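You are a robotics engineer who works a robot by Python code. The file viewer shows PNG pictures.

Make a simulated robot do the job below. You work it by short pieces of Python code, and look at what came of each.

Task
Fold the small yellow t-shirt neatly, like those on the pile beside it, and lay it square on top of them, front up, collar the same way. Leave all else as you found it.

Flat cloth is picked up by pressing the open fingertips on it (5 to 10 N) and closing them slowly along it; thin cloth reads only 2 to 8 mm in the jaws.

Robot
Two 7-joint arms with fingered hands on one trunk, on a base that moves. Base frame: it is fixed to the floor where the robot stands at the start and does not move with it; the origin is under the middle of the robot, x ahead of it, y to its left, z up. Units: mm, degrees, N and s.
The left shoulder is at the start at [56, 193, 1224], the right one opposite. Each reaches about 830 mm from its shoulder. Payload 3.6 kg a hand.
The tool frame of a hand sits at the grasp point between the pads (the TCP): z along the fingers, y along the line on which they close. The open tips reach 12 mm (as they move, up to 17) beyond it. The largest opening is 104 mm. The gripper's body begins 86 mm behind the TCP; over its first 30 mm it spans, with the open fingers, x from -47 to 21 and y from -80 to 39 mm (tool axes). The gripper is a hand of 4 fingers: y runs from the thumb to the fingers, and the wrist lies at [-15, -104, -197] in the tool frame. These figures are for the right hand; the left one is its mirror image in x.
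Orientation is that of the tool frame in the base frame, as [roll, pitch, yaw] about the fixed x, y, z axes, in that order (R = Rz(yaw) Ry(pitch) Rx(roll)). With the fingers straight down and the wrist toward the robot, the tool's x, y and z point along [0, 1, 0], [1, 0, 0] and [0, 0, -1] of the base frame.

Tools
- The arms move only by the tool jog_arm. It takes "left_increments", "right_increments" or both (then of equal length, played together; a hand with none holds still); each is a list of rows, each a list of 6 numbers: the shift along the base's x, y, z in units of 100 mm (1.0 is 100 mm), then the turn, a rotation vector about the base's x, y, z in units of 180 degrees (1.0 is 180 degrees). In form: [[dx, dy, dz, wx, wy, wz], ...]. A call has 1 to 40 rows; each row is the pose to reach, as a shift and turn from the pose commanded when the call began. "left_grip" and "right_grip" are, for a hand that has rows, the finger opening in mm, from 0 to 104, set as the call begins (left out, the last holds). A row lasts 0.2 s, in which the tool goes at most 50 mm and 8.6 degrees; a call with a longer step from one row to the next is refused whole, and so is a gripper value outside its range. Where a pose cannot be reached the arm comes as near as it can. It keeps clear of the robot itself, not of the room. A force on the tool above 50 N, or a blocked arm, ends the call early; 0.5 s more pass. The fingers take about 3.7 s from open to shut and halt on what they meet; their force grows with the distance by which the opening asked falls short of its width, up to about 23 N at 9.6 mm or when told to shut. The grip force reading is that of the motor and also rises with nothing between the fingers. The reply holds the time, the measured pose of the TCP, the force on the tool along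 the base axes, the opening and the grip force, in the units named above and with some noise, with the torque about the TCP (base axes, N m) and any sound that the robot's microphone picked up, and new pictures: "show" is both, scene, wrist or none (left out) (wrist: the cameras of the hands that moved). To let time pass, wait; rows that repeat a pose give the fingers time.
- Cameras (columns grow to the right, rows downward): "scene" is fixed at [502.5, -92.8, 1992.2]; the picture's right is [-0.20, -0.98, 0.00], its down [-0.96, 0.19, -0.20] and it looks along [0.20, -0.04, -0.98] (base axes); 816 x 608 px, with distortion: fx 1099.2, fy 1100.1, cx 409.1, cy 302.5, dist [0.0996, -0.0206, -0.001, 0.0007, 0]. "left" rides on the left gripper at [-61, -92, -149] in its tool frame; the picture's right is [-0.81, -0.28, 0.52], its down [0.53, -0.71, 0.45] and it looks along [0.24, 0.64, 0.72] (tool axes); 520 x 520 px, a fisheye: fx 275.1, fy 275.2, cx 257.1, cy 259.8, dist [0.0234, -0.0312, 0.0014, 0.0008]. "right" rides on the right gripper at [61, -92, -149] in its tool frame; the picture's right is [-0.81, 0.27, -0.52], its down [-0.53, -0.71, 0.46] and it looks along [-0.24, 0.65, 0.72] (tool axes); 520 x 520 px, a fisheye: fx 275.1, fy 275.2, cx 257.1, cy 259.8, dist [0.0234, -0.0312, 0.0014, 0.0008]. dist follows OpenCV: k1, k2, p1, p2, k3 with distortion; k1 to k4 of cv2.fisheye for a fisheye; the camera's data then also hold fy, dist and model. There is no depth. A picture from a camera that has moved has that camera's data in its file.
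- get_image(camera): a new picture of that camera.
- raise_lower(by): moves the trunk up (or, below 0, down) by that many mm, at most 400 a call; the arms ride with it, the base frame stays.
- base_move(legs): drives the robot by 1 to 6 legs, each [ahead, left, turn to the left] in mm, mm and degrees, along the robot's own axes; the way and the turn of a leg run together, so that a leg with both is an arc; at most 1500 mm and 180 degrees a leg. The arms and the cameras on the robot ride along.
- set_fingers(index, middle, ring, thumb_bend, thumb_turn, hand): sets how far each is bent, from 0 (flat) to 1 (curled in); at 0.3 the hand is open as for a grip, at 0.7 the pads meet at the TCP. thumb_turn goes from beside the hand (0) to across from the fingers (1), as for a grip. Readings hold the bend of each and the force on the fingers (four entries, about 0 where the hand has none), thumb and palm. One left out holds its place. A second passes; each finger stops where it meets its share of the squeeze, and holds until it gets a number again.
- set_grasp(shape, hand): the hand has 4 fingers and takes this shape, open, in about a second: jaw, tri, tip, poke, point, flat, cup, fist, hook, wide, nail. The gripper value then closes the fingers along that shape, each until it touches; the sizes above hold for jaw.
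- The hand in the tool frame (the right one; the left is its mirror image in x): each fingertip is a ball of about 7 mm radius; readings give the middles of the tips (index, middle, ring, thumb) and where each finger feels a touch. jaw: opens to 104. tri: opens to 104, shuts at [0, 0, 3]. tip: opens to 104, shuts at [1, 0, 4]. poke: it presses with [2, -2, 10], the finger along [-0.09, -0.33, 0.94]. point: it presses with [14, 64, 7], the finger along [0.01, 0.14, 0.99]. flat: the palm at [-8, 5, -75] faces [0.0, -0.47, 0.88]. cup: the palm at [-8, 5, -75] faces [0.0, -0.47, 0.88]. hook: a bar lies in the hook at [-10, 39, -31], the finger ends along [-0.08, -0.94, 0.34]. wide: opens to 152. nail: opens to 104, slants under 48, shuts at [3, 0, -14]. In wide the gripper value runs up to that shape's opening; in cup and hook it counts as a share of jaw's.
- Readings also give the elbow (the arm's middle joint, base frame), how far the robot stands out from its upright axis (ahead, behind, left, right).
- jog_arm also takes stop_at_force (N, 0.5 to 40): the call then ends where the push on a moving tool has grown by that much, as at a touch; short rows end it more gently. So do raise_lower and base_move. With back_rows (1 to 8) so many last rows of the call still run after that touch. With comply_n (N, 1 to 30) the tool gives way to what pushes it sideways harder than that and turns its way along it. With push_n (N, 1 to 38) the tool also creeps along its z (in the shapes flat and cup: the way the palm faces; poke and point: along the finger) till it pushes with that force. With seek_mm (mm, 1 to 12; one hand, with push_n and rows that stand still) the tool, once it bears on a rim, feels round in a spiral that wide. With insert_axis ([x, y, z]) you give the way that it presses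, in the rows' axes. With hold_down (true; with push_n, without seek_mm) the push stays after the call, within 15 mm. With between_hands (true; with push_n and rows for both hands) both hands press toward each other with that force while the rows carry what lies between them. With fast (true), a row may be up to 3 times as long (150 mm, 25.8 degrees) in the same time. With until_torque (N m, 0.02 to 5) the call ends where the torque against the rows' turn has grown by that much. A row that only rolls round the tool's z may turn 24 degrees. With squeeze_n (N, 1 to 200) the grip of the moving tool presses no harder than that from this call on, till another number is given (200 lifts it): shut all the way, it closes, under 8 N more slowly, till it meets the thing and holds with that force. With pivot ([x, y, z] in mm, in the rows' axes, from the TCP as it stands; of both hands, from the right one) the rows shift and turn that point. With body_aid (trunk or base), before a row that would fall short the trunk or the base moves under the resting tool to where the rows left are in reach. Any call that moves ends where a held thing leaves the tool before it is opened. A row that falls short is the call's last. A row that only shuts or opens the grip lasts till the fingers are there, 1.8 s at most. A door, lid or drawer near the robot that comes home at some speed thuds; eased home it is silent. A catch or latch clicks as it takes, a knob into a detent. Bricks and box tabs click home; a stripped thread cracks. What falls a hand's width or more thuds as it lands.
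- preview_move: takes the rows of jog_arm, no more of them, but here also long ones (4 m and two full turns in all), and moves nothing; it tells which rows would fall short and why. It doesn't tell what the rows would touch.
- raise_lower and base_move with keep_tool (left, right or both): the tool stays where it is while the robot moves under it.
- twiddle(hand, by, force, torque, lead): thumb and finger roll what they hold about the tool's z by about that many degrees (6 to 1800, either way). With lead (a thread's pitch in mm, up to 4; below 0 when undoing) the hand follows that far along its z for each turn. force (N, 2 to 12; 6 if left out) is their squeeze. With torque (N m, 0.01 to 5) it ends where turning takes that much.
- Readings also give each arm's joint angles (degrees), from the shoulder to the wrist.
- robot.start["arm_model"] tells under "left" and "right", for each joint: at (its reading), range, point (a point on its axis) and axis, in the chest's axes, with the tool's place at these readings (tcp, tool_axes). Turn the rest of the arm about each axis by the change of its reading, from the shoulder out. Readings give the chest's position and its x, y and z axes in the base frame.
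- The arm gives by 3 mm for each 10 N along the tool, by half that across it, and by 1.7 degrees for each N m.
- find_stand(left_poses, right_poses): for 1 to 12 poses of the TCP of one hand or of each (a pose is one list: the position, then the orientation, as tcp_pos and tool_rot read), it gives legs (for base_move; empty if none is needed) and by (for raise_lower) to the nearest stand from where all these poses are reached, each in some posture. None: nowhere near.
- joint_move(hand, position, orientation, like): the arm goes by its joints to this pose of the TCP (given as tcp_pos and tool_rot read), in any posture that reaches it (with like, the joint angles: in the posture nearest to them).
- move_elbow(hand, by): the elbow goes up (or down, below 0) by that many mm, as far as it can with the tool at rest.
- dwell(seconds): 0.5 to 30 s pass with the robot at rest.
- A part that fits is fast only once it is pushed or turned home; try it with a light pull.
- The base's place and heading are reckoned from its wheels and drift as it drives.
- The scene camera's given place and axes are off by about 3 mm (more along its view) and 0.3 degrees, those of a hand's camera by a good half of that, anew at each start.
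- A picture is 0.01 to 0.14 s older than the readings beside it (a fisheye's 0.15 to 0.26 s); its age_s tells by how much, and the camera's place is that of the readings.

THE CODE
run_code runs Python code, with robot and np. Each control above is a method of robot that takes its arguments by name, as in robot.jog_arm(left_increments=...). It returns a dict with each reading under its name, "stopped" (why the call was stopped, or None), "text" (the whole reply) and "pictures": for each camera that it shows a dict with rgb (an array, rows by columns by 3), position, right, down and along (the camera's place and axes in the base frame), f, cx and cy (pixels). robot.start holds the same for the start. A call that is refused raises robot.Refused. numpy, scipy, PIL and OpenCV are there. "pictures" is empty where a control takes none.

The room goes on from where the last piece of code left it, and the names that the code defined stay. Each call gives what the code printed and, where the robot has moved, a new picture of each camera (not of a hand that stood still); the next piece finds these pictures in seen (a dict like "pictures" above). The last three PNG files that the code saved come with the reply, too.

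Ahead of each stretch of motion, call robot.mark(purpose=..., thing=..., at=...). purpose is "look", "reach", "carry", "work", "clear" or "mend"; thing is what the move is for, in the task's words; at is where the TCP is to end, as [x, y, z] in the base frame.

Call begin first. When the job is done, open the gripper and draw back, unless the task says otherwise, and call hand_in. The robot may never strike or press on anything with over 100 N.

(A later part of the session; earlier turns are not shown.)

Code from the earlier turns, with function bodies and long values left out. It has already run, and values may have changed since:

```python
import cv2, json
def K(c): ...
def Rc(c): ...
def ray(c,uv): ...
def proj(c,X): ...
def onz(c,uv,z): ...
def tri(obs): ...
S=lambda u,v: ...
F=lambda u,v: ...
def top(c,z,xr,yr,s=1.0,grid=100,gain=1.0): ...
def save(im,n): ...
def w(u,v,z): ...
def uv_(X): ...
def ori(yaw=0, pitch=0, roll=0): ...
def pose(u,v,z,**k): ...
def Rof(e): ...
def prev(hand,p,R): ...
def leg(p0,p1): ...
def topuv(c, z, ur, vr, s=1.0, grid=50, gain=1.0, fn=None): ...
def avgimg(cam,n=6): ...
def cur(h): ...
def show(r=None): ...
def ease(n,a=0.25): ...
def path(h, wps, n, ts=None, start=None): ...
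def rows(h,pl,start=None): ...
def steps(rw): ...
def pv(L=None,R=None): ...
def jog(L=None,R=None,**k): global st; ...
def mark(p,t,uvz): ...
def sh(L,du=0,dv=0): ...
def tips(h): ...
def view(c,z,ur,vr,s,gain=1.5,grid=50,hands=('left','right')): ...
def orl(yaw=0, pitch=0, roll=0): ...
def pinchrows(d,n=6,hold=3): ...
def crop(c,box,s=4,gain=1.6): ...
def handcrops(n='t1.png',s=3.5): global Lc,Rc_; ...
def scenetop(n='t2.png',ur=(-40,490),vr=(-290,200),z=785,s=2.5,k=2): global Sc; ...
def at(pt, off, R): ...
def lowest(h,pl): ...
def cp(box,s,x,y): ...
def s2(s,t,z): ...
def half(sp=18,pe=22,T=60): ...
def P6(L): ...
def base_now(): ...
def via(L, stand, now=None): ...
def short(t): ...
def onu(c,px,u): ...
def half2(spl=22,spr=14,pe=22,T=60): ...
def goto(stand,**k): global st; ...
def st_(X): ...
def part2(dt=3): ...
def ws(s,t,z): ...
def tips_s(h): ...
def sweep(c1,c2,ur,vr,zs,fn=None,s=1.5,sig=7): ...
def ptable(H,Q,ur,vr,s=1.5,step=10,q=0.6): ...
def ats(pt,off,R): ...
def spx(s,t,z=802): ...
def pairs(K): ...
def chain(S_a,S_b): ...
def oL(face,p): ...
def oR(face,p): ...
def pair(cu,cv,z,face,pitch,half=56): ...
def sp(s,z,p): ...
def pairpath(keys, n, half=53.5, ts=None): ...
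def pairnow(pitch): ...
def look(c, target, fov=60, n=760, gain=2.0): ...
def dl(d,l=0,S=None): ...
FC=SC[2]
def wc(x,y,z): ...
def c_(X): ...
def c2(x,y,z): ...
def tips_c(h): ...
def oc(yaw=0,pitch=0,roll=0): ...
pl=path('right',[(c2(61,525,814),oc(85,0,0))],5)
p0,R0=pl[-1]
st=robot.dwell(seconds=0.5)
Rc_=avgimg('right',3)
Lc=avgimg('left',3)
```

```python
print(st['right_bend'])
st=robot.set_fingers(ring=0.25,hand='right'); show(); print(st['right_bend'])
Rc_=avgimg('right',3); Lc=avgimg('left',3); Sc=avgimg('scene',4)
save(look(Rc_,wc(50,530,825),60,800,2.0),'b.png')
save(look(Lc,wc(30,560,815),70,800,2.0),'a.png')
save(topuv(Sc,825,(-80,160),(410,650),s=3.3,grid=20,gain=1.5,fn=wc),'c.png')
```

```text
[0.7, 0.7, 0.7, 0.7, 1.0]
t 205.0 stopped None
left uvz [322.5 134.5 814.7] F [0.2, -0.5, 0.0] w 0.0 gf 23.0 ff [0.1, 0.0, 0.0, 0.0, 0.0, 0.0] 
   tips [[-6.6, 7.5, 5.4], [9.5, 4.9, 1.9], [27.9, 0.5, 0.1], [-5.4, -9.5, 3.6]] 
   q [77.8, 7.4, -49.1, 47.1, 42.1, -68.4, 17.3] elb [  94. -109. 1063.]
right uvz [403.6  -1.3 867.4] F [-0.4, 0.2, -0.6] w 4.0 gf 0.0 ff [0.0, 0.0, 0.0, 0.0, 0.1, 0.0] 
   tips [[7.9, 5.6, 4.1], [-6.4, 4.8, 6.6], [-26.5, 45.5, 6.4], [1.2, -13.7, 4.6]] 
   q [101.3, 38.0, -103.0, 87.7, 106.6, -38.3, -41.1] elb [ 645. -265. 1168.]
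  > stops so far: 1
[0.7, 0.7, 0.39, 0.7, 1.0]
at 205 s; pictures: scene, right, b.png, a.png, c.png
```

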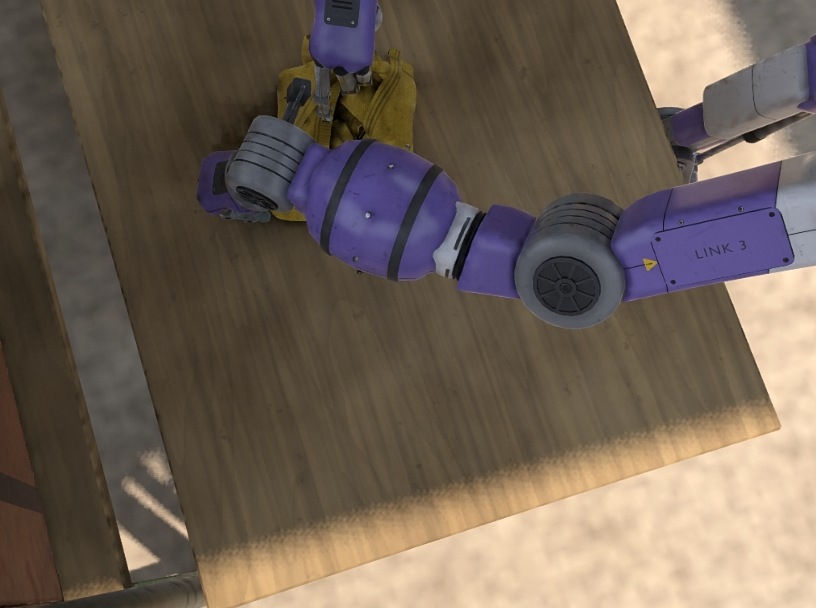

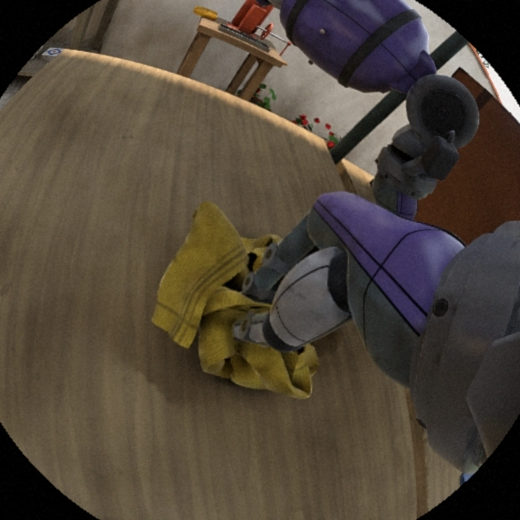

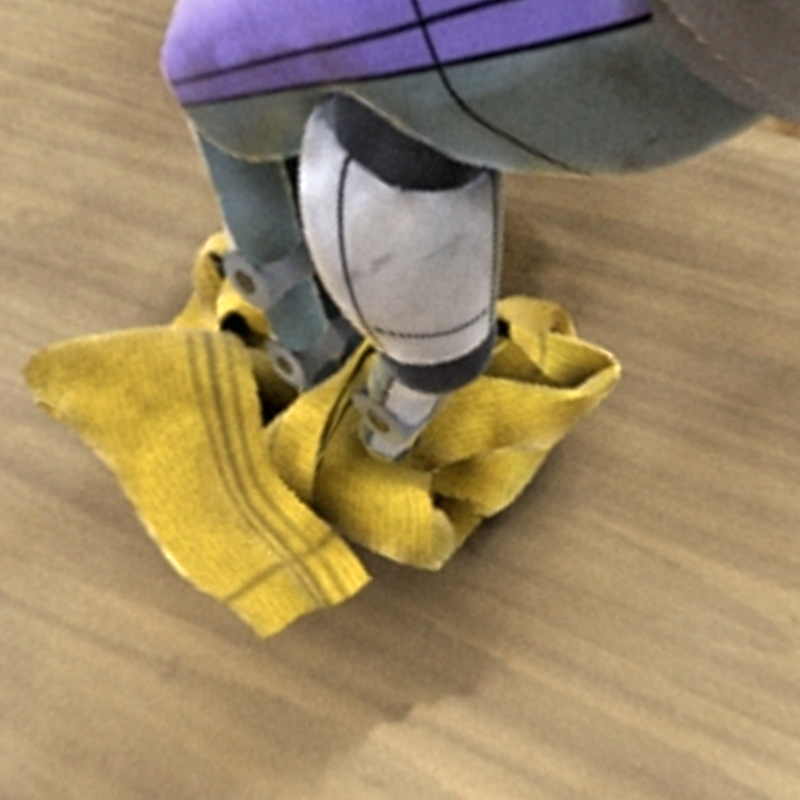

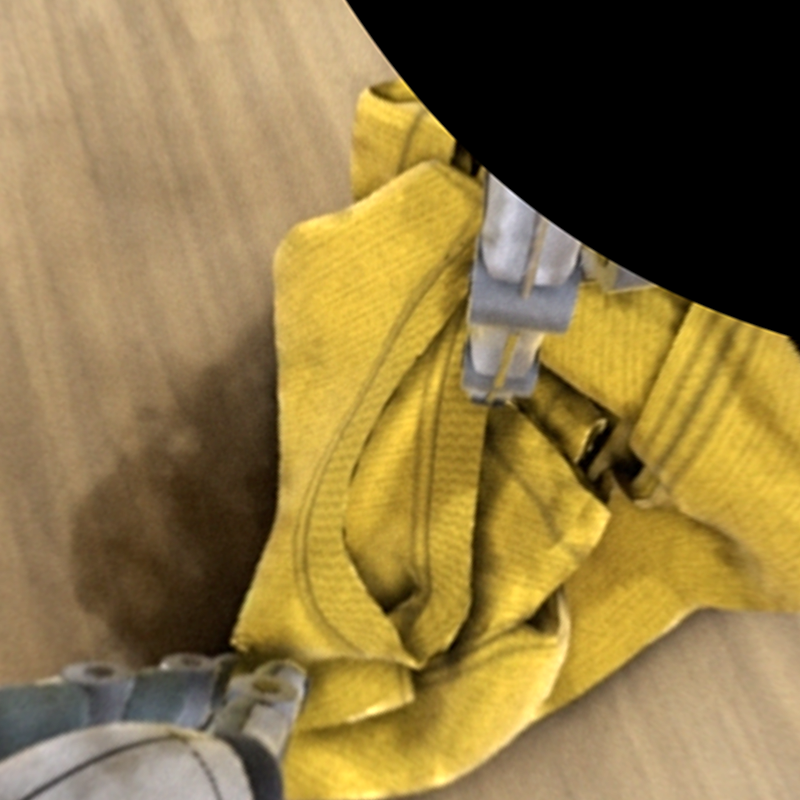

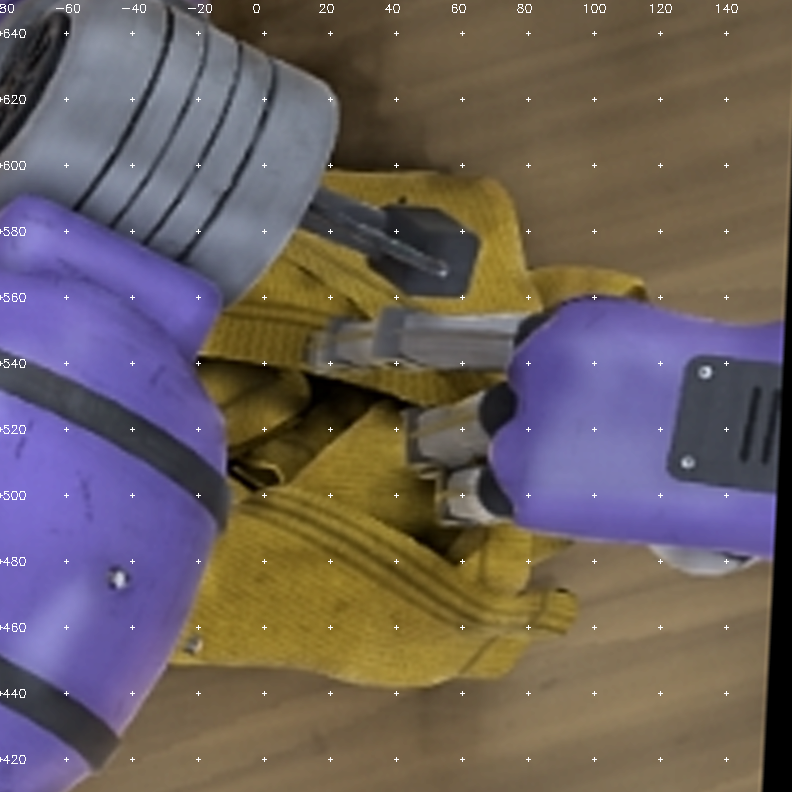

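```python
jog(R=path('right',[(c2(52,445,880),oc(60,0,0))],5)); show()
Rc_=avgimg('right',3); Lc=avgimg('left',3); Sc=avgimg('scene',4)
save(look(Rc_,wc(40,490,825),70,800,2.0),'b.png')
save(look(Lc,wc(30,560,815),70,800,2.0),'a.png')
save(topuv(Sc,825,(-100,160),(370,650),s=3.0,grid=20,gain=1.5,fn=wc),'c.png')
```

```text
t 210.3 stopped None
left uvz [322.7 134.1 814.7] F [0.3, -1.0, 0.1] w 0.0 gf 22.7 ff [0.0, 0.0, 0.0, 0.0, 0.0, 0.0] 
   tips [[-6.6, 7.5, 5.4], [9.5, 4.9, 1.9], [27.9, 0.5, 0.1], [-5.4, -9.5, 3.6]] 
   q [77.7, 7.2, -49.1, 46.6, 42.2, -68.1, 17.1] elb [  94. -109. 1065.]
right uvz [382.7 -56.6 880.7] F [-0.6, 0.6, -0.7] w 4.2 gf 0.1 ff [0.1, 0.1, 0.0, 0.1, 0.1, 0.0] 
   tips [[7.9, 5.6, 4.1], [-6.4, 4.8, 6.6], [-28.2, 66.7, -1.9], [-0.1, -13.0, 5.2]] 
   q [106.7, 44.9, -111.6, 111.7, 64.4, -31.8, 18.0] elb [ 670. -292. 1192.]
  > right joints allow a turn about the tool's z of: [150.0, 0.0]
  > stops so far: 1
at 211 s; pictures: scene, right, b.png, a.png, c.png
```

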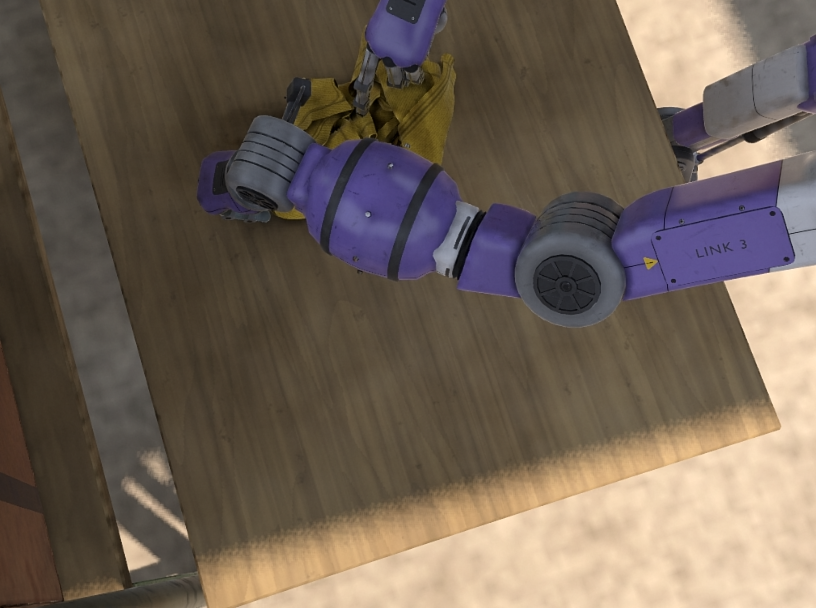

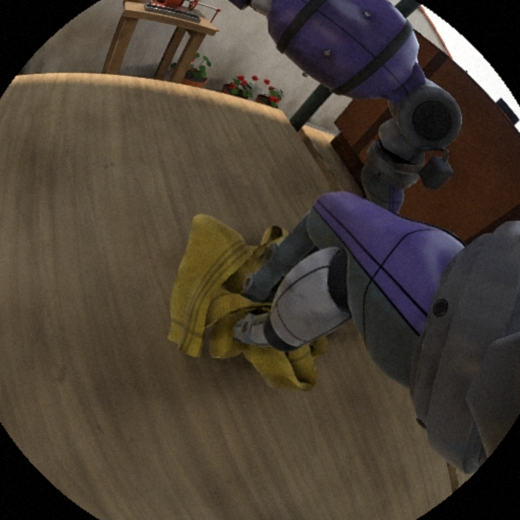

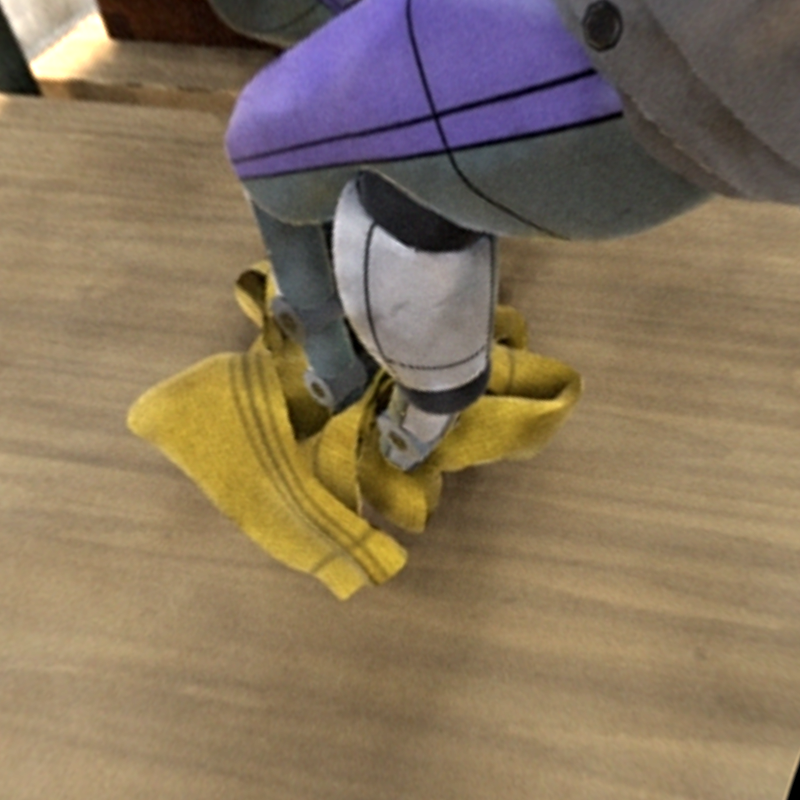

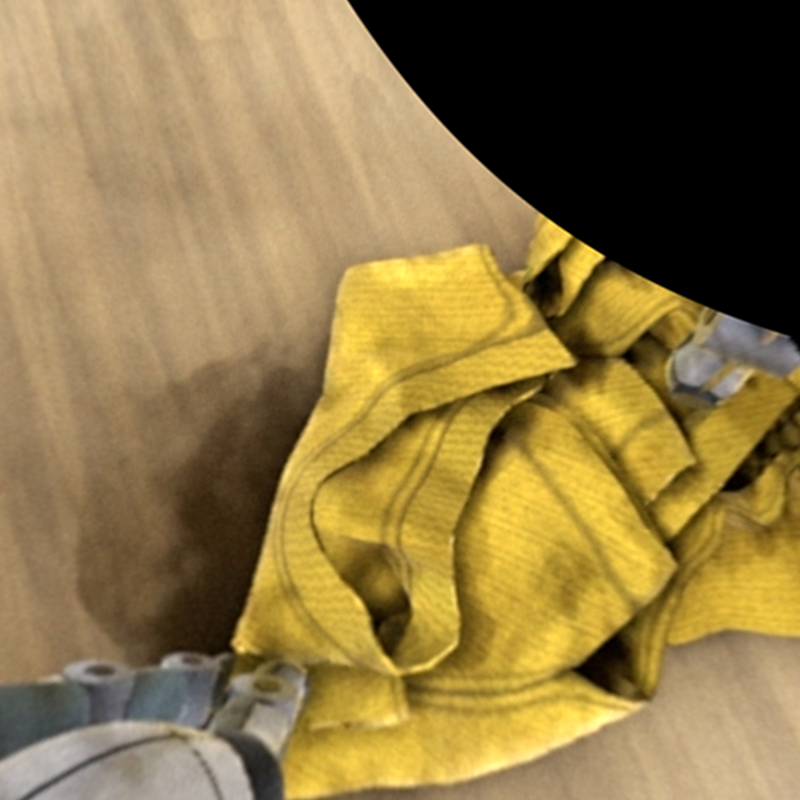

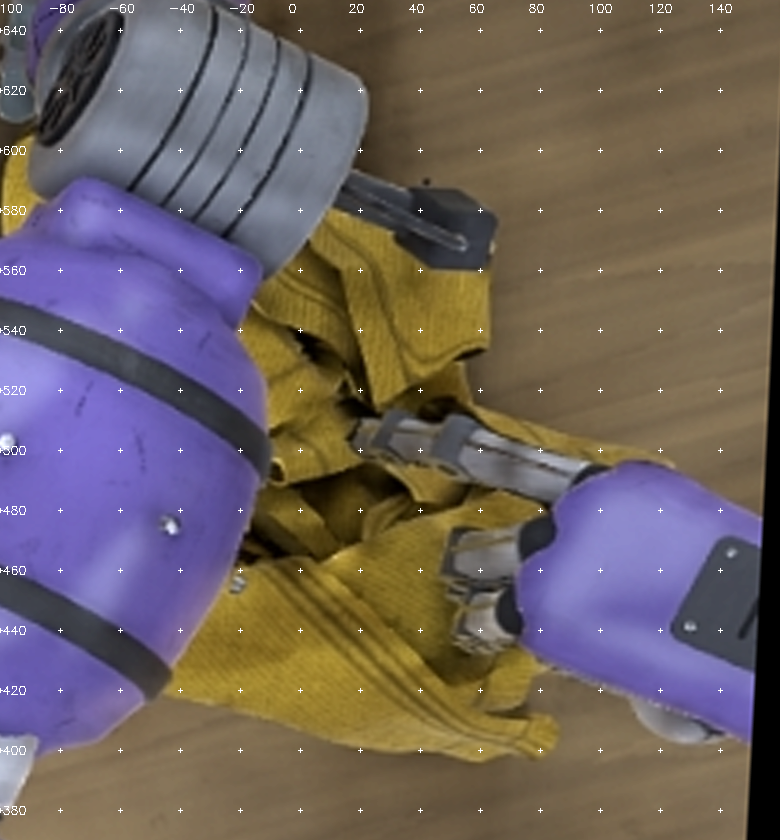

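```python
mark('mend','yellow t-shirt (set the hem down, go to the right shoulder)',c2(55,570,885))
pl=path('right',[(c2(54,448,838),oc(58,0,0))],4)
jog(R=pl)
p0,R0=pl[-1]
pl=[(p0,R0)]*5+path('right',[(c2(58,455,880),oc(52,0,0)),(c2(66,520,905),oc(25,-5,4)),(c2(62,565,888),oR(FC,-8))],12,start=(p0,R0))
print(steps(rows('right',pl)))
jog(R=pl,right_grip=60); show()
Rc_=avgimg('right',4); Lc=avgimg('left',4); Sc=avgimg('scene',4)
save(look(Rc_,wc(30,530,815),75,800,2.0),'b.png')
save(look(Lc,wc(30,560,815),70,800,2.0),'a.png')
save(topuv(Sc,815,(-100,160),(370,650),s=3.0,grid=20,gain=1.5,fn=wc),'c.png')
```

```text
(np.float64(17.2), np.float64(5.8))
t 215.8 stopped None
left uvz [322.5 134.5 815. ] F [0.1, -0.4, -0.1] w 0.0 gf 23.1 ff [0.1, 0.1, 0.1, 0.0, 0.0, 0.1] 
   tips [[-6.6, 7.5, 5.4], [9.5, 4.9, 1.9], [27.9, 0.5, 0.1], [-5.4, -9.5, 3.6]] 
   q [77.7, 7.3, -49.1, 46.7, 42.1, -68.2, 17.1] elb [  94. -109. 1065.]
right uvz [422.9  57.3 887.8] F [-0.4, -0.4, 0.1] w 60.3 gf 0.1 ff [0.0, 0.0, 0.0, 0.0, 0.1, 0.1] 
   tips [[5.9, 38.1, 4.1], [-10.9, 37.0, 3.3], [-27.6, 37.7, 0.5], [0.7, -38.4, 3.4]] 
   q [102.8, 31.9, -99.9, 88.7, 59.3, -53.6, 60.3] elb [ 622. -241. 1175.]
  > right joints allow a turn about the tool's z of: [110.0, -90.0]
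  > stops so far: 1
at 216 s; pictures: scene, right, b.png, a.png, c.png
```

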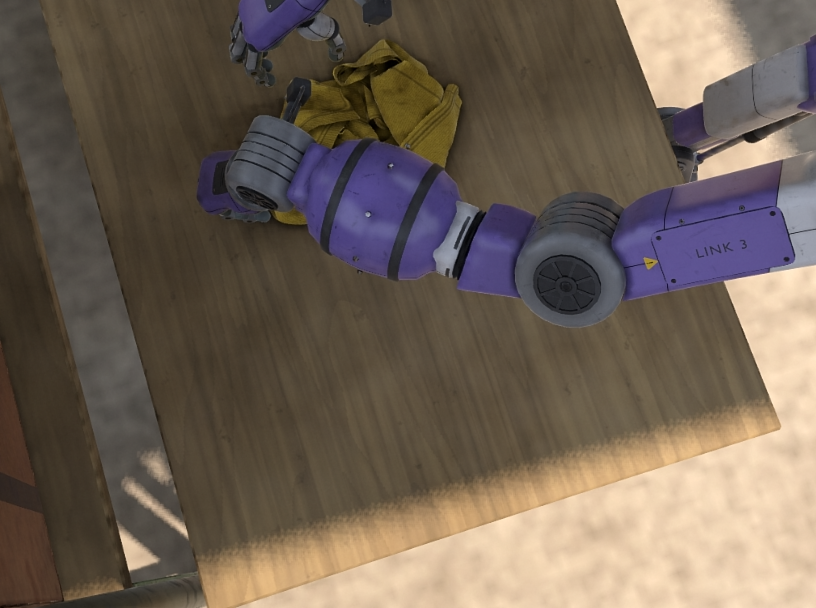

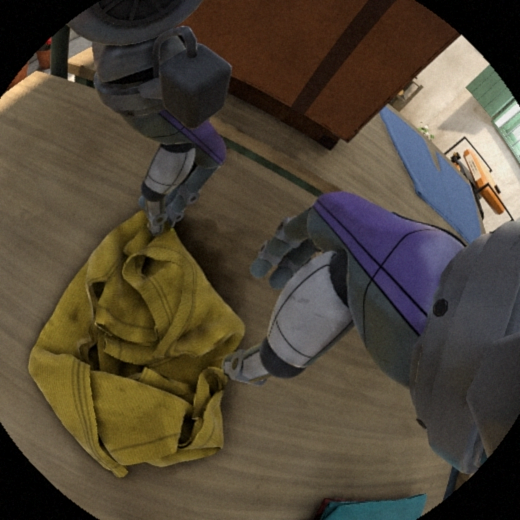

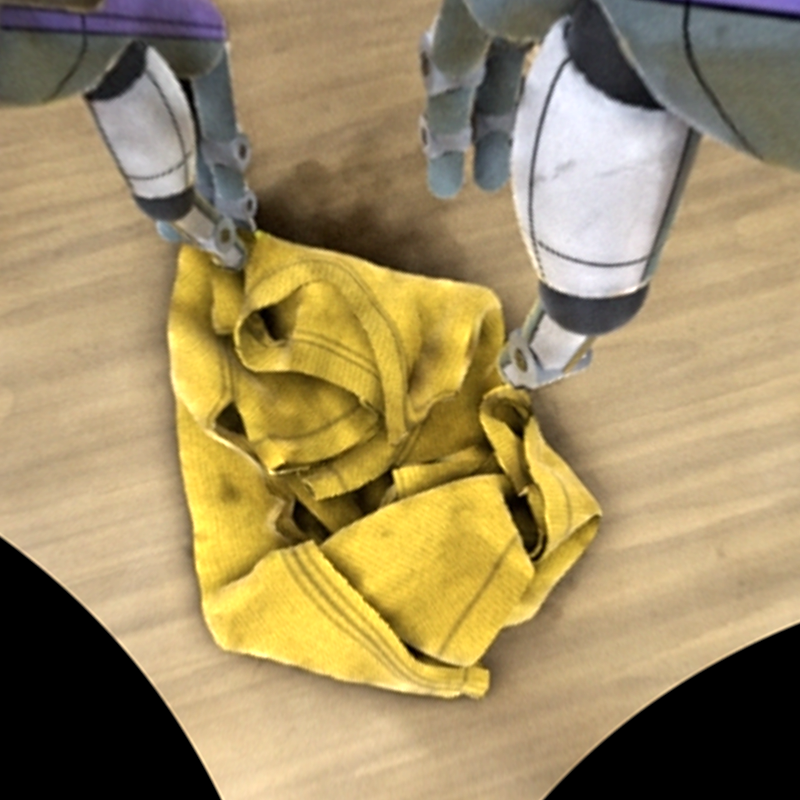

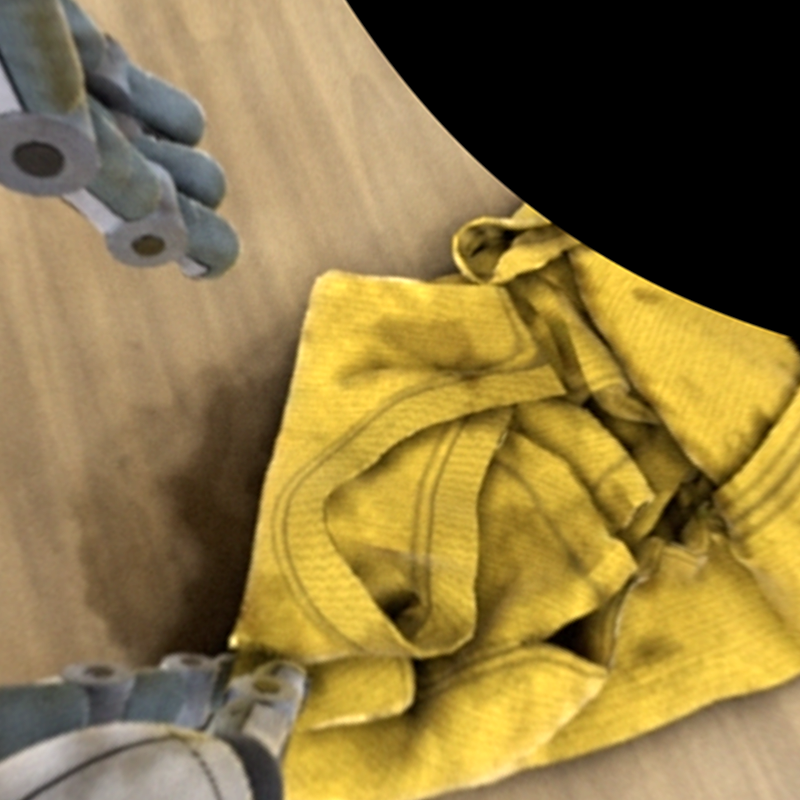

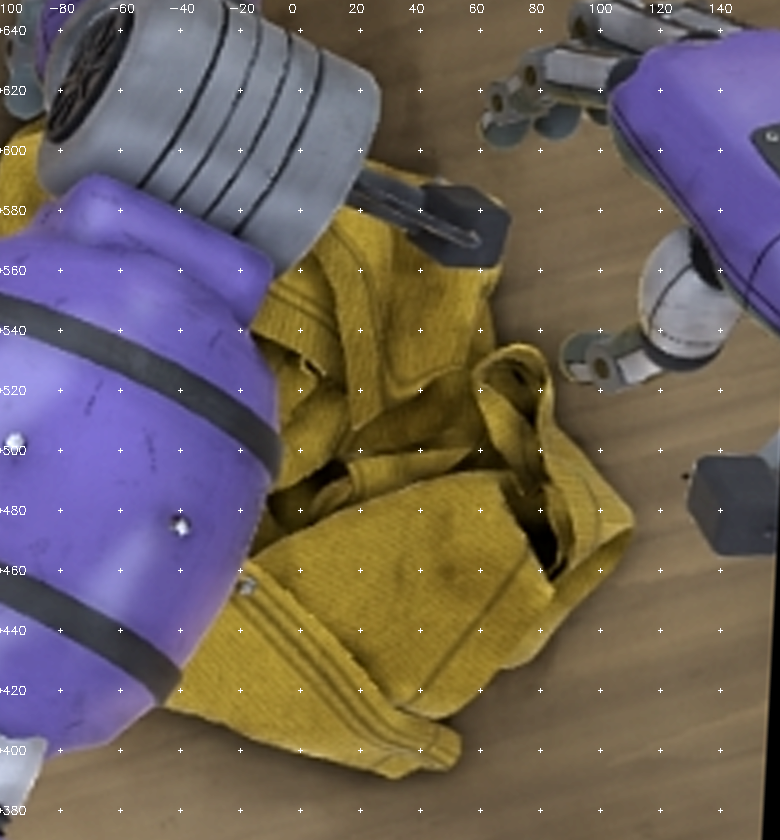

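```python
ur=(-100,110); vr=(470,650)
H,Q=sweep(Rc_,Lc,ur,vr,list(range(784,850,2)),fn=wc)
ptable(H,Q,ur,vr)
save(np.hstack([topuv(c,812,(-100,110),(470,650),s=2.4,grid=20,gain=1.8,fn=wc) for c in (Rc_,Lc)]),'a.png')
save(look(Rc_,wc(45,565,810),32,800,2.0),'b.png')
print(c_(Rc_['position']))
```

```text
-90  -80  -70  -60  -50  -40  -30  -20  -10    0   10   20   30   40   50   60   70   80   90  100
 640    .    .    .    .    .    .    .    .    .    .    .    .  786    .    .  784  784    .    .    .
 630    .    .    .    .    .    .  820    .    .    .    .    .    .    .    .    .  786  784    .    .
 620    .    .    .    .    .  816  810  806  804  804  798  794  788  788    .    .  784  784    .    .
 610    .    .    .    .    .    .  808  806  806  804  800  794  794  796  796    .    .    .    .    .
 600  794  796    .    .    .  820    .    .  806  804  798  794  794  796  802  804    .    .    .    .
 590  794  798  800  800  814  814  820  824    .    .    .  800  796  798  802  804  810  814    .    .
 580  796  798  804  804    .    .  826  824  826  814  812  812    .    .    .  806  810  814    .    .
 570  800  804  810  810    .  828  826    .    .    .  818  824  820  816    .    .    .    .    .    .
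 560  800  802  808  810    .    .  810    .    .  818  826  826  824    .    .    .  830    .    .    .
 550  798  802  808  814  818  816  816  820  820  816  818  824  822  818    .  836    .    .    .    .
 540  792  798  810  824  826  816  816  820  818  814  814  822  818  820  834  834    .    .    .    .
 530  792  798    .    .  830  828  826    .    .  808  812  822  824    .    .    .    .    .    .    .
 520  790  796    .    .  832  816  820    .    .  806    .    .    .    .    .    .    .  816    .    .
 510  790  794  806    .    .  820  822    .  808  806  840    .    .    .    .    .  818  818    .    .
 500  786  790  800    .    .    .    .    .  808  808  806  806    .    .  812  812    .    .    .    .
 490  786  788  800  792  796    .    .    .  810  808  806    .    .  816  814  812    .    .    .    .
 480  786  786  798  802    .    .    .  802  804  812    .    .    .  816    .    .    .    .    .    .
[  28.7795591   489.81080733 1053.2       ]
at 216 s; pictures: a.png, b.png
```

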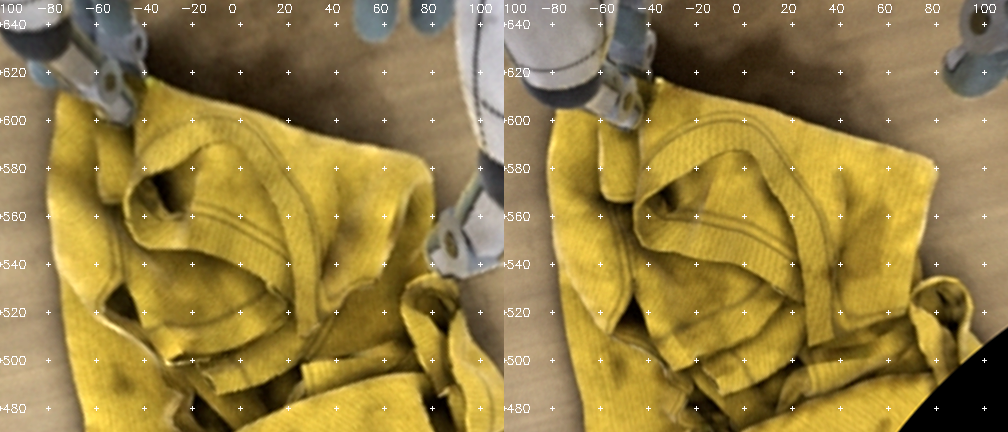

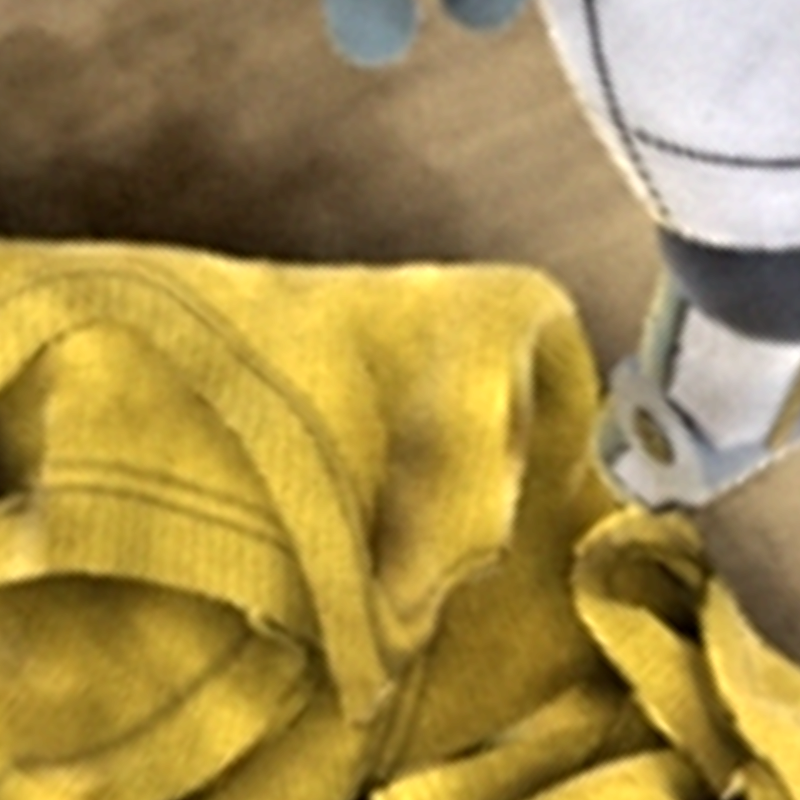

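```python
g0=(c2(52,583,800),oR(FC-4,-12))
cL=(tuple(uv_(cur('left')[0])),cur('left')[1])
def keysC(L): return [(*c2(0,y,z),FC,p) for y,z,p in L]
def pairs2(K,half=53.5):
    X=[pair(*k,half=half) for k in K]; return [x[0] for x in X],[x[1] for x in X]
for ptop in (15,30,45):
    Kh=keysC([(590,880,-10),(540,1000,ptop*0.3),(490,1110,ptop*0.7),(460,1200,ptop)])
    Lh,Rh=pairs2(Kh)
    print(ptop,short(pv([cL]+Lh,[g0]+Rh)))
am=robot.start['arm_model']; print(json.dumps(am['right'])[:1500])
```

```text
15 every row is in reach
30 every row is in reach
45 left hand would fall short: row 5 (row 5: joint 4 at its end (1 is at the shoulder); short by 48.0 mm and 7.0 degrees; the last pose is in reach with the trunk moved by 50.0 mm) | right hand would fall short: row 5 (row 5: joint 4 at its end (1 is at the shoulder); short by 55.0 mm and 8.0 degrees; the last pose is in reach with the trunk moved by -300.0 mm)
{"at": [24.15, 76.47, -20.3, 143.72, 35.02, -70.63, 61.77], "range": [[-66.0, 170.0], [-23.0, 147.0], [-147.0, 147.0], [2.0, 144.0], [-164.0, 164.0], [-115.0, 115.0], [-172.0, 172.0]], "point": [[20.0, -124.6, 0.0], [20.0, -192.6, 0.0], [29.0, -283.6, -20.0], [78.8, -493.6, -64.4], [150.9, -431.8, -46.3], [251.0, -268.9, -3.8], [298.5, -268.9, -31.6]], "axis": [[0.0, -1.0, 0.0], [-0.9125, 0.0, -0.4091], [0.0957, -0.9722, -0.2135], [-0.0564, -0.2195, 0.974], [0.5109, 0.8318, 0.217], [0.446, -0.4723, 0.7603], [0.8628, 0.0008, -0.5056]], "slides": [false, false, false, false, false, false, false], "tcp": [423.3, -253.8, -145.7], "tool_axes": [[-0.0011, 1.0, -0.0004], [0.923, 0.0011, 0.3847], [0.3847, 0.0001, -0.923]]}
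at 216 s; pictures: scene
```

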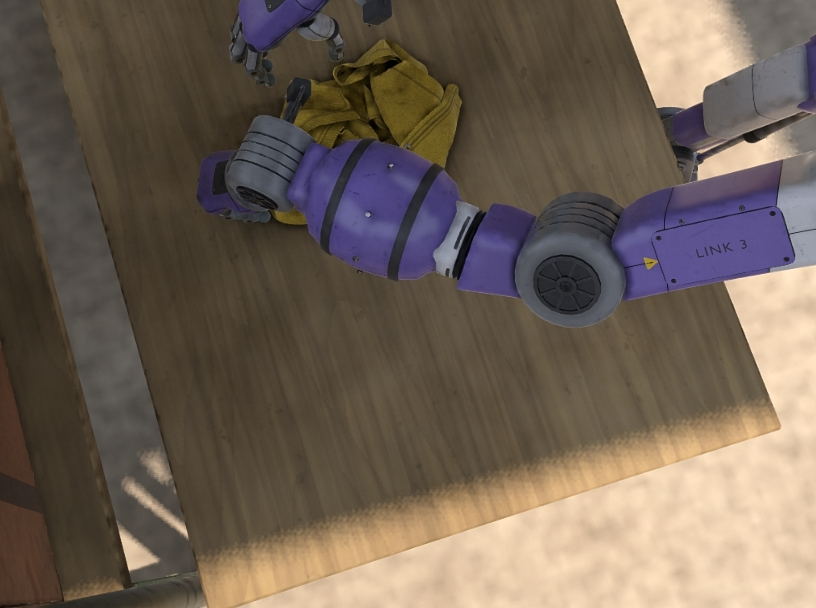

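```python
Kh=keysC([(590,880,-10),(540,1000,5),(490,1110,12),(470,1215,15)])
Lh,Rh=pairs2(Kh)
def drape(pt):
    return [(600,-177,1222,1,pt),(602,-177,1185,1,pt),(700,-177,1088,1,pt*0.7),(790,-177,1000,1,0),(805,-177,965,1,-8),(745,-177,935,1,-18),(690,-177,885,1,-26),(650,-177,828,1,-26)]
for S_ in [(380,-500,45),(340,-500,45),(300,-500,45),(420,-500,45),(340,-490,55),(420,-490,60)]:
    Ld,Rd=pairs2(drape(15))
    # halfway pose of the turn
    print(S_,short(pv([cL]+Lh+via(Ld,S_),[g0]+Rh+via(Rd,S_))))
```

```text
(380, -500, 45) right hand would fall short: row 6, 7 (row 6: the arm would meet the robot's body; short by 75.0 mm and 22.0 degrees; another posture of the arm reaches the last pose)
(340, -500, 45) right hand would fall short: row 6, 7 (row 6: the arm would meet the robot's body; short by 42.0 mm and 17.0 degrees; another posture of the arm reaches the last pose)
(300, -500, 45) right hand would fall short: row 6 (row 6: the arm would meet the robot's body; short by 12.0 mm and 7.0 degrees; another posture of the arm reaches the last pose)
(420, -500, 45) right hand would fall short: row 6, 7, 8 (row 6: the arm would meet the robot's body; short by 111.0 mm and 25.0 degrees; another posture of the arm reaches the last pose)
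(340, -490, 55) right hand would fall short: row 6, 7 (row 6: the arm would meet the robot's body; short by 44.0 mm and 22.0 degrees; another posture of the arm reaches the last pose)
(420, -490, 60) right hand would fall short: row 6, 7, 8 (row 6: the arm would meet the robot's body; short by 91.0 mm and 34.0 degrees; another posture of the arm reaches the last pose)
at 216 s; pictures: scene
```

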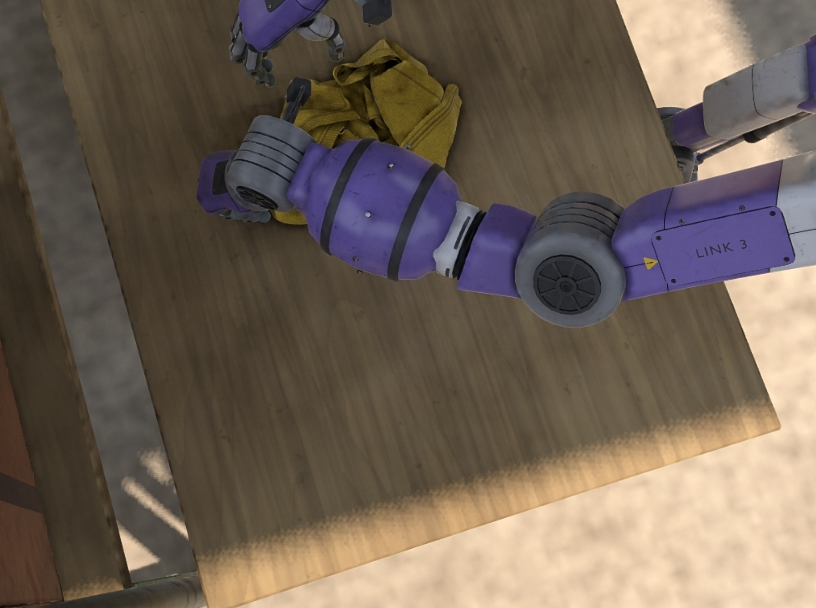

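```python
for S_ in [(280,-490,45),(260,-480,45),(240,-480,45),(219,-474,45),(260,-480,52)]:
  for pt in (0,15,28):
    Ld,Rd=pairs2(drape(pt))
    print(S_,pt,short(pv([cL]+Lh+via(Ld,S_),[g0]+Rh+via(Rd,S_))))
```

```text
(280, -490, 45) 0 left hand would fall short: row 10 (row 10: the arm is stretched; short by 5.0 mm and 1.0 degrees; another posture of the arm reaches the last pose)
(280, -490, 45) 15 left hand would fall short: row 10 (row 10: the arm is stretched; short by 5.0 mm and 1.0 degrees; another posture of the arm reaches the last pose) | right hand would fall short: row 6 (row 6: the arm would meet the robot's body; short by 4.0 mm and 3.0 degrees; another posture of the arm reaches the last pose)
(280, -490, 45) 28 left hand would fall short: row 10 (row 10: the arm is stretched; short by 5.0 mm and 1.0 degrees; another posture of the arm reaches the last pose) | right hand would fall short: row 6 (row 6: the arm would meet the robot's body; short by 10.0 mm and 7.0 degrees; another posture of the arm reaches the last pose)
(260, -480, 45) 0 left hand would fall short: row 10, 11 (row 10: the arm is stretched; short by 19.0 mm and 4.0 degrees; another posture of the arm reaches the last pose)
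(260, -480, 45) 15 left hand would fall short: row 10, 11 (row 10: the arm is stretched; short by 19.0 mm and 4.0 degrees; another posture of the arm reaches the last pose)
(260, -480, 45) 28 left hand would fall short: row 10, 11 (row 10: the arm is stretched; short by 19.0 mm and 4.0 degrees; another posture of the arm reaches the last pose)
(240, -480, 45) 0 left hand would fall short: row 10, 11, 12 (row 10: the arm is stretched; short by 38.0 mm and 8.0 degrees; another posture of the arm reaches the last pose)
(240, -480, 45) 15 left hand would fall short: row 10, 11, 12 (row 10: the arm is stretched; short by 38.0 mm and 8.0 degrees; another posture of the arm reaches the last pose)
(240, -480, 45) 28 left hand would fall short: row 10, 11, 12 (row 10: the arm is stretched; short by 38.0 mm and 8.0 degrees; another posture of the arm reaches the last pose)
(219, -474, 45) 0 left hand would fall short: row 9, 10, 11, 12, 13 (row 9: the arm is stretched; short by 25.0 mm and 0.0 degrees; the last pose is in reach with the trunk moved by -100.0 mm)
(219, -474, 45) 15 left hand would fall short: row 9, 10, 11, 12, 13 (row 9: the arm is stretched; short by 19.0 mm and 2.0 degrees; the last pose is in reach with the trunk moved by -100.0 mm)
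(219, -474, 45) 28 left hand would fall short: row 9, 10, 11, 12, 13 (row 9: the arm is stretched; short by 16.0 mm and 2.0 degrees; the last pose is in reach with the trunk moved by -100.0 mm)
(260, -480, 52) 0 left hand would fall short: row 9, 10, 11, 12 (row 9: joint 2 at its end (1 is at the shoulder); short by 9.0 mm and 0.0 degrees; the last pose is in reach with the trunk moved by -250.0 mm)
(260, -480, 52) 15 left hand would fall short: row 9, 10, 11, 12 (row 9: joint 2 at its end (1 is at the shoulder); short by 7.0 mm and 1.0 degrees; the last pose is in reach with the trunk moved by -250.0 mm)
(260, -480, 52) 28 left hand would fall short: row 9, 10, 11, 12 (row 9: the arm is stretched; short by 6.0 mm and 1.0 degrees; the last pose is in reach with the trunk moved by -250.0 mm)
at 216 s; pictures: scene
```

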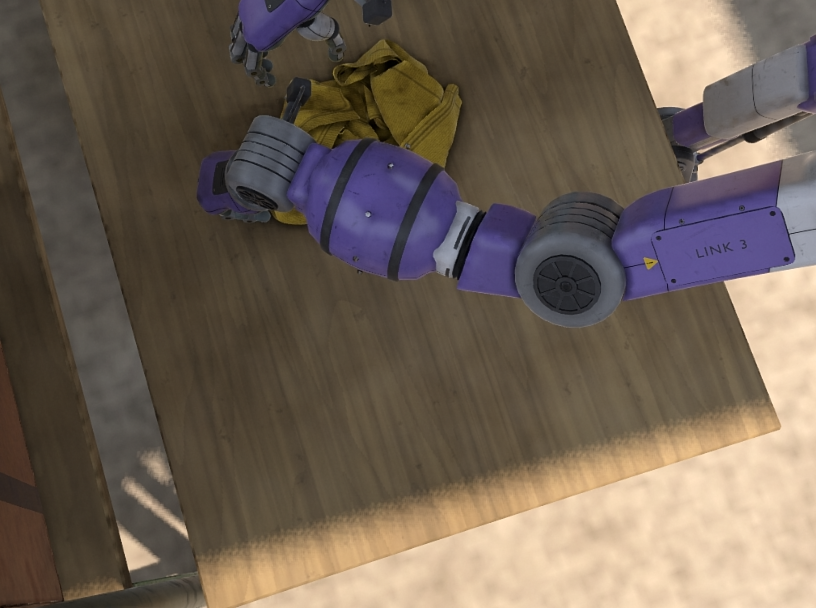

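```python
mark('reach','yellow t-shirt right shoulder',c2(52,583,800))
Rg=oR(FC-4,-12)
pl=path('right',[(c2(54,586,850),Rg),(c2(52,584,822),Rg)],7)
jog(R=pl,right_grip=36); show()
Rc_=avgimg('right',3); Lc=avgimg('left',3)
save(look(Rc_,wc(45,575,810),50,800,2.0),'b.png')
save(look(Lc,wc(45,580,810),50,800,2.0),'a.png')
print(tips_c('right').round())
```

```text
t 217.6 stopped None
left uvz [322.6 134.4 815. ] F [0.1, -0.2, 0.0] w 0.0 gf 23.1 ff [0.1, 0.0, 0.1, 0.1, 0.0, 0.0] 
   tips [[-6.6, 7.5, 5.4], [9.5, 4.9, 1.9], [27.9, 0.5, 0.1], [-5.4, -9.5, 3.6]] 
   q [77.7, 7.2, -49.1, 46.5, 42.1, -68.1, 17.1] elb [  95. -109. 1065.]
right uvz [418.2  76.7 822.5] F [-0.3, -0.6, 0.2] w 35.9 gf 0.0 ff [0.0, 0.0, 0.0, 0.0, 0.1, 0.0] 
   tips [[6.4, 25.3, 3.5], [-11.0, 25.2, 3.2], [-27.3, 25.5, 0.0], [0.5, -26.1, 3.4]] 
   q [96.5, 23.7, -100.9, 72.2, 62.5, -48.6, 56.4] elb [ 584. -221. 1140.]
  > right joints allow a turn about the tool's z of: [40.0, -60.0]
  > stops so far: 1
[[ 43. 606. 815.]
 [ 60. 608. 813.]
 [ 76. 611. 814.]
 [ 55. 557. 825.]]
at 218 s; pictures: scene, right, b.png, a.png
```

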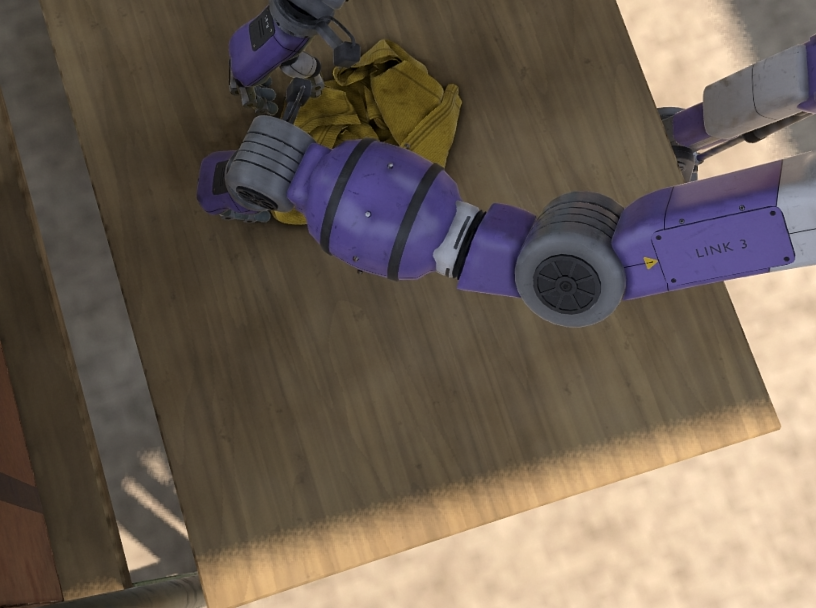

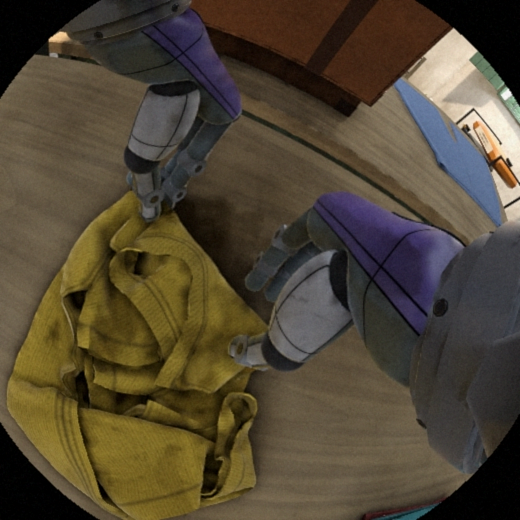

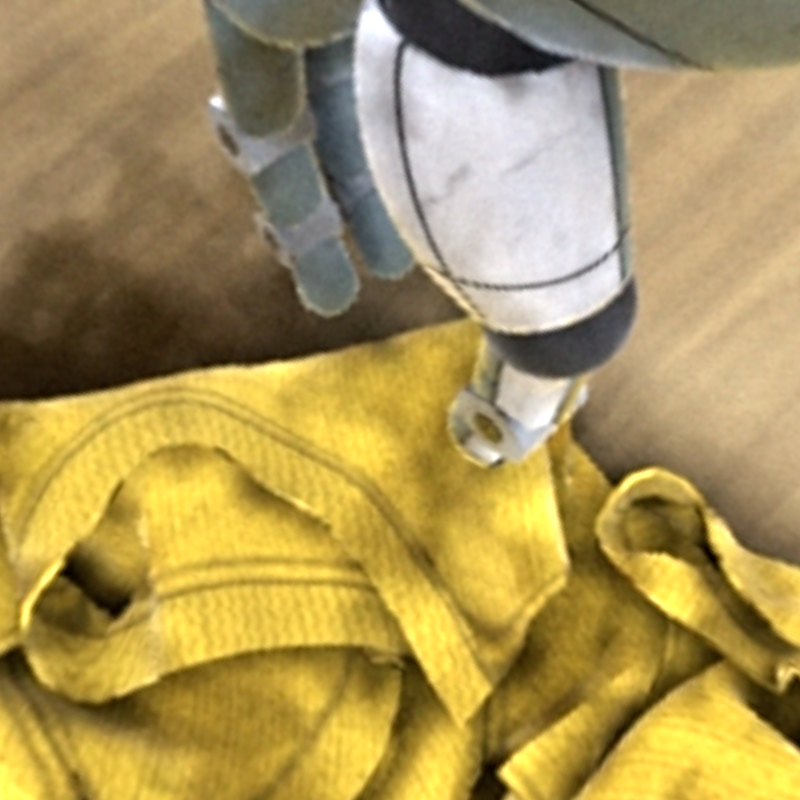

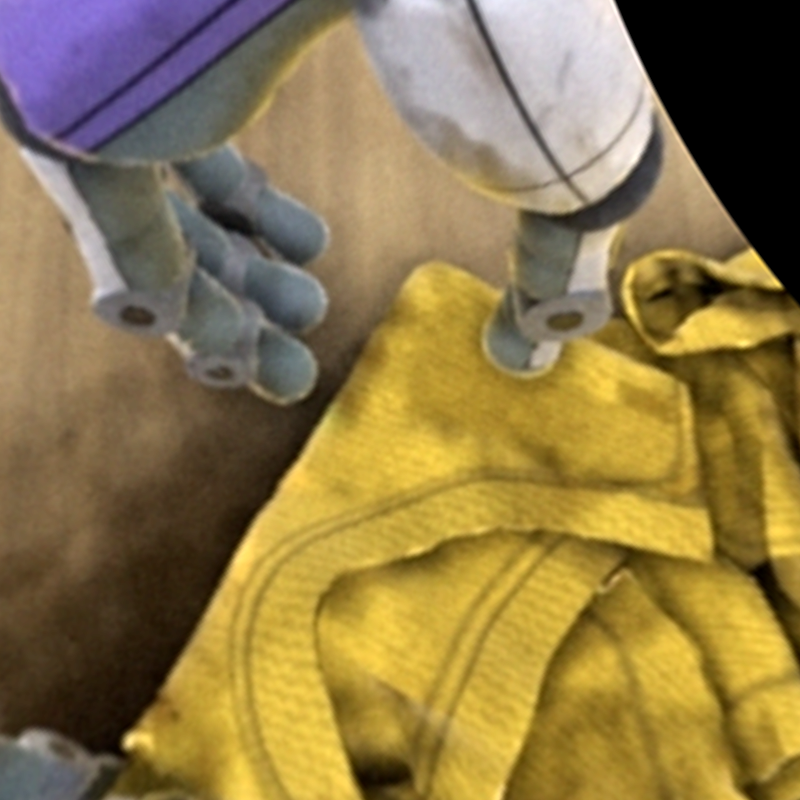

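```python
pl=path('right',[(c2(51,587,797),Rg)],5)
jog(R=pl,stop_at_force=3); show()
st=robot.jog_arm(right_increments=pinchrows([0,0,0],n=6,hold=3),right_grip=0,push_n=4); show()
Rc_=avgimg('right',3); Lc=avgimg('left',3)
save(look(Rc_,wc(45,575,810),50,800,2.0),'b.png')
save(look(Lc,wc(45,580,810),50,800,2.0),'a.png')
print(tips_c('right').round())
```

```text
t 219.3 stopped None
left uvz [322.5 134.5 815.1] F [0.2, -0.3, -0.2] w 0.0 gf 23.4 ff [0.0, 0.0, 0.1, 0.0, 0.1, 0.1] 
   tips [[-6.6, 7.5, 5.4], [9.5, 4.9, 1.9], [27.9, 0.5, 0.1], [-5.4, -9.5, 3.6]] 
   q [77.7, 7.2, -49.1, 46.5, 42.1, -68.1, 17.1] elb [  95. -109. 1065.]
right uvz [417.2  81.  796.9] F [-0.4, -0.3, 1.0] w 36.1 gf 0.1 ff [0.1, 0.0, 0.0, 0.0, 0.0, 0.1] 
   tips [[6.4, 25.3, 3.5], [-11.0, 25.2, 3.2], [-27.3, 25.5, 0.0], [0.5, -26.7, 2.9]] 
   q [93.6, 20.9, -100.8, 66.7, 61.7, -46.6, 55.2] elb [ 570. -218. 1125.]
  > right joints allow a turn about the tool's z of: [30.0, -60.0]
  > stops so far: 1
t 223.2 stopped None
left uvz [322.5 134.3 815.1] F [0.3, -0.4, -0.1] w 0.0 gf 23.1 ff [0.0, 0.1, 0.0, 0.0, 0.0, 0.1] 
   tips [[-6.6, 7.5, 5.4], [9.5, 4.9, 1.9], [27.9, 0.5, 0.1], [-5.4, -9.5, 3.6]] 
   q [77.7, 7.2, -49.1, 46.5, 42.1, -68.1, 17.0] elb [  95. -109. 1065.]
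right uvz [417.3  81.8 796.4] F [-0.7, 0.2, 4.3] w 0.0 gf 23.3 ff [0.0, 0.1, 0.0, 0.1, 0.0, 0.1] 
   tips [[6.4, 0.5, 2.9], [-7.0, 3.8, 4.2], [-28.3, -1.0, 0.1], [0.8, -13.8, 2.8]] 
   q [93.5, 20.8, -100.7, 66.3, 61.9, -46.5, 54.9] elb [ 569. -218. 1124.]
  > right joints allow a turn about the tool's z of: [30.0, -60.0]
  > stops so far: 1
[[ 44. 587. 794.]
 [ 56. 591. 791.]
 [ 78. 590. 794.]
 [ 51. 574. 797.]]
at 223 s; pictures: scene, right, b.png, a.png
```

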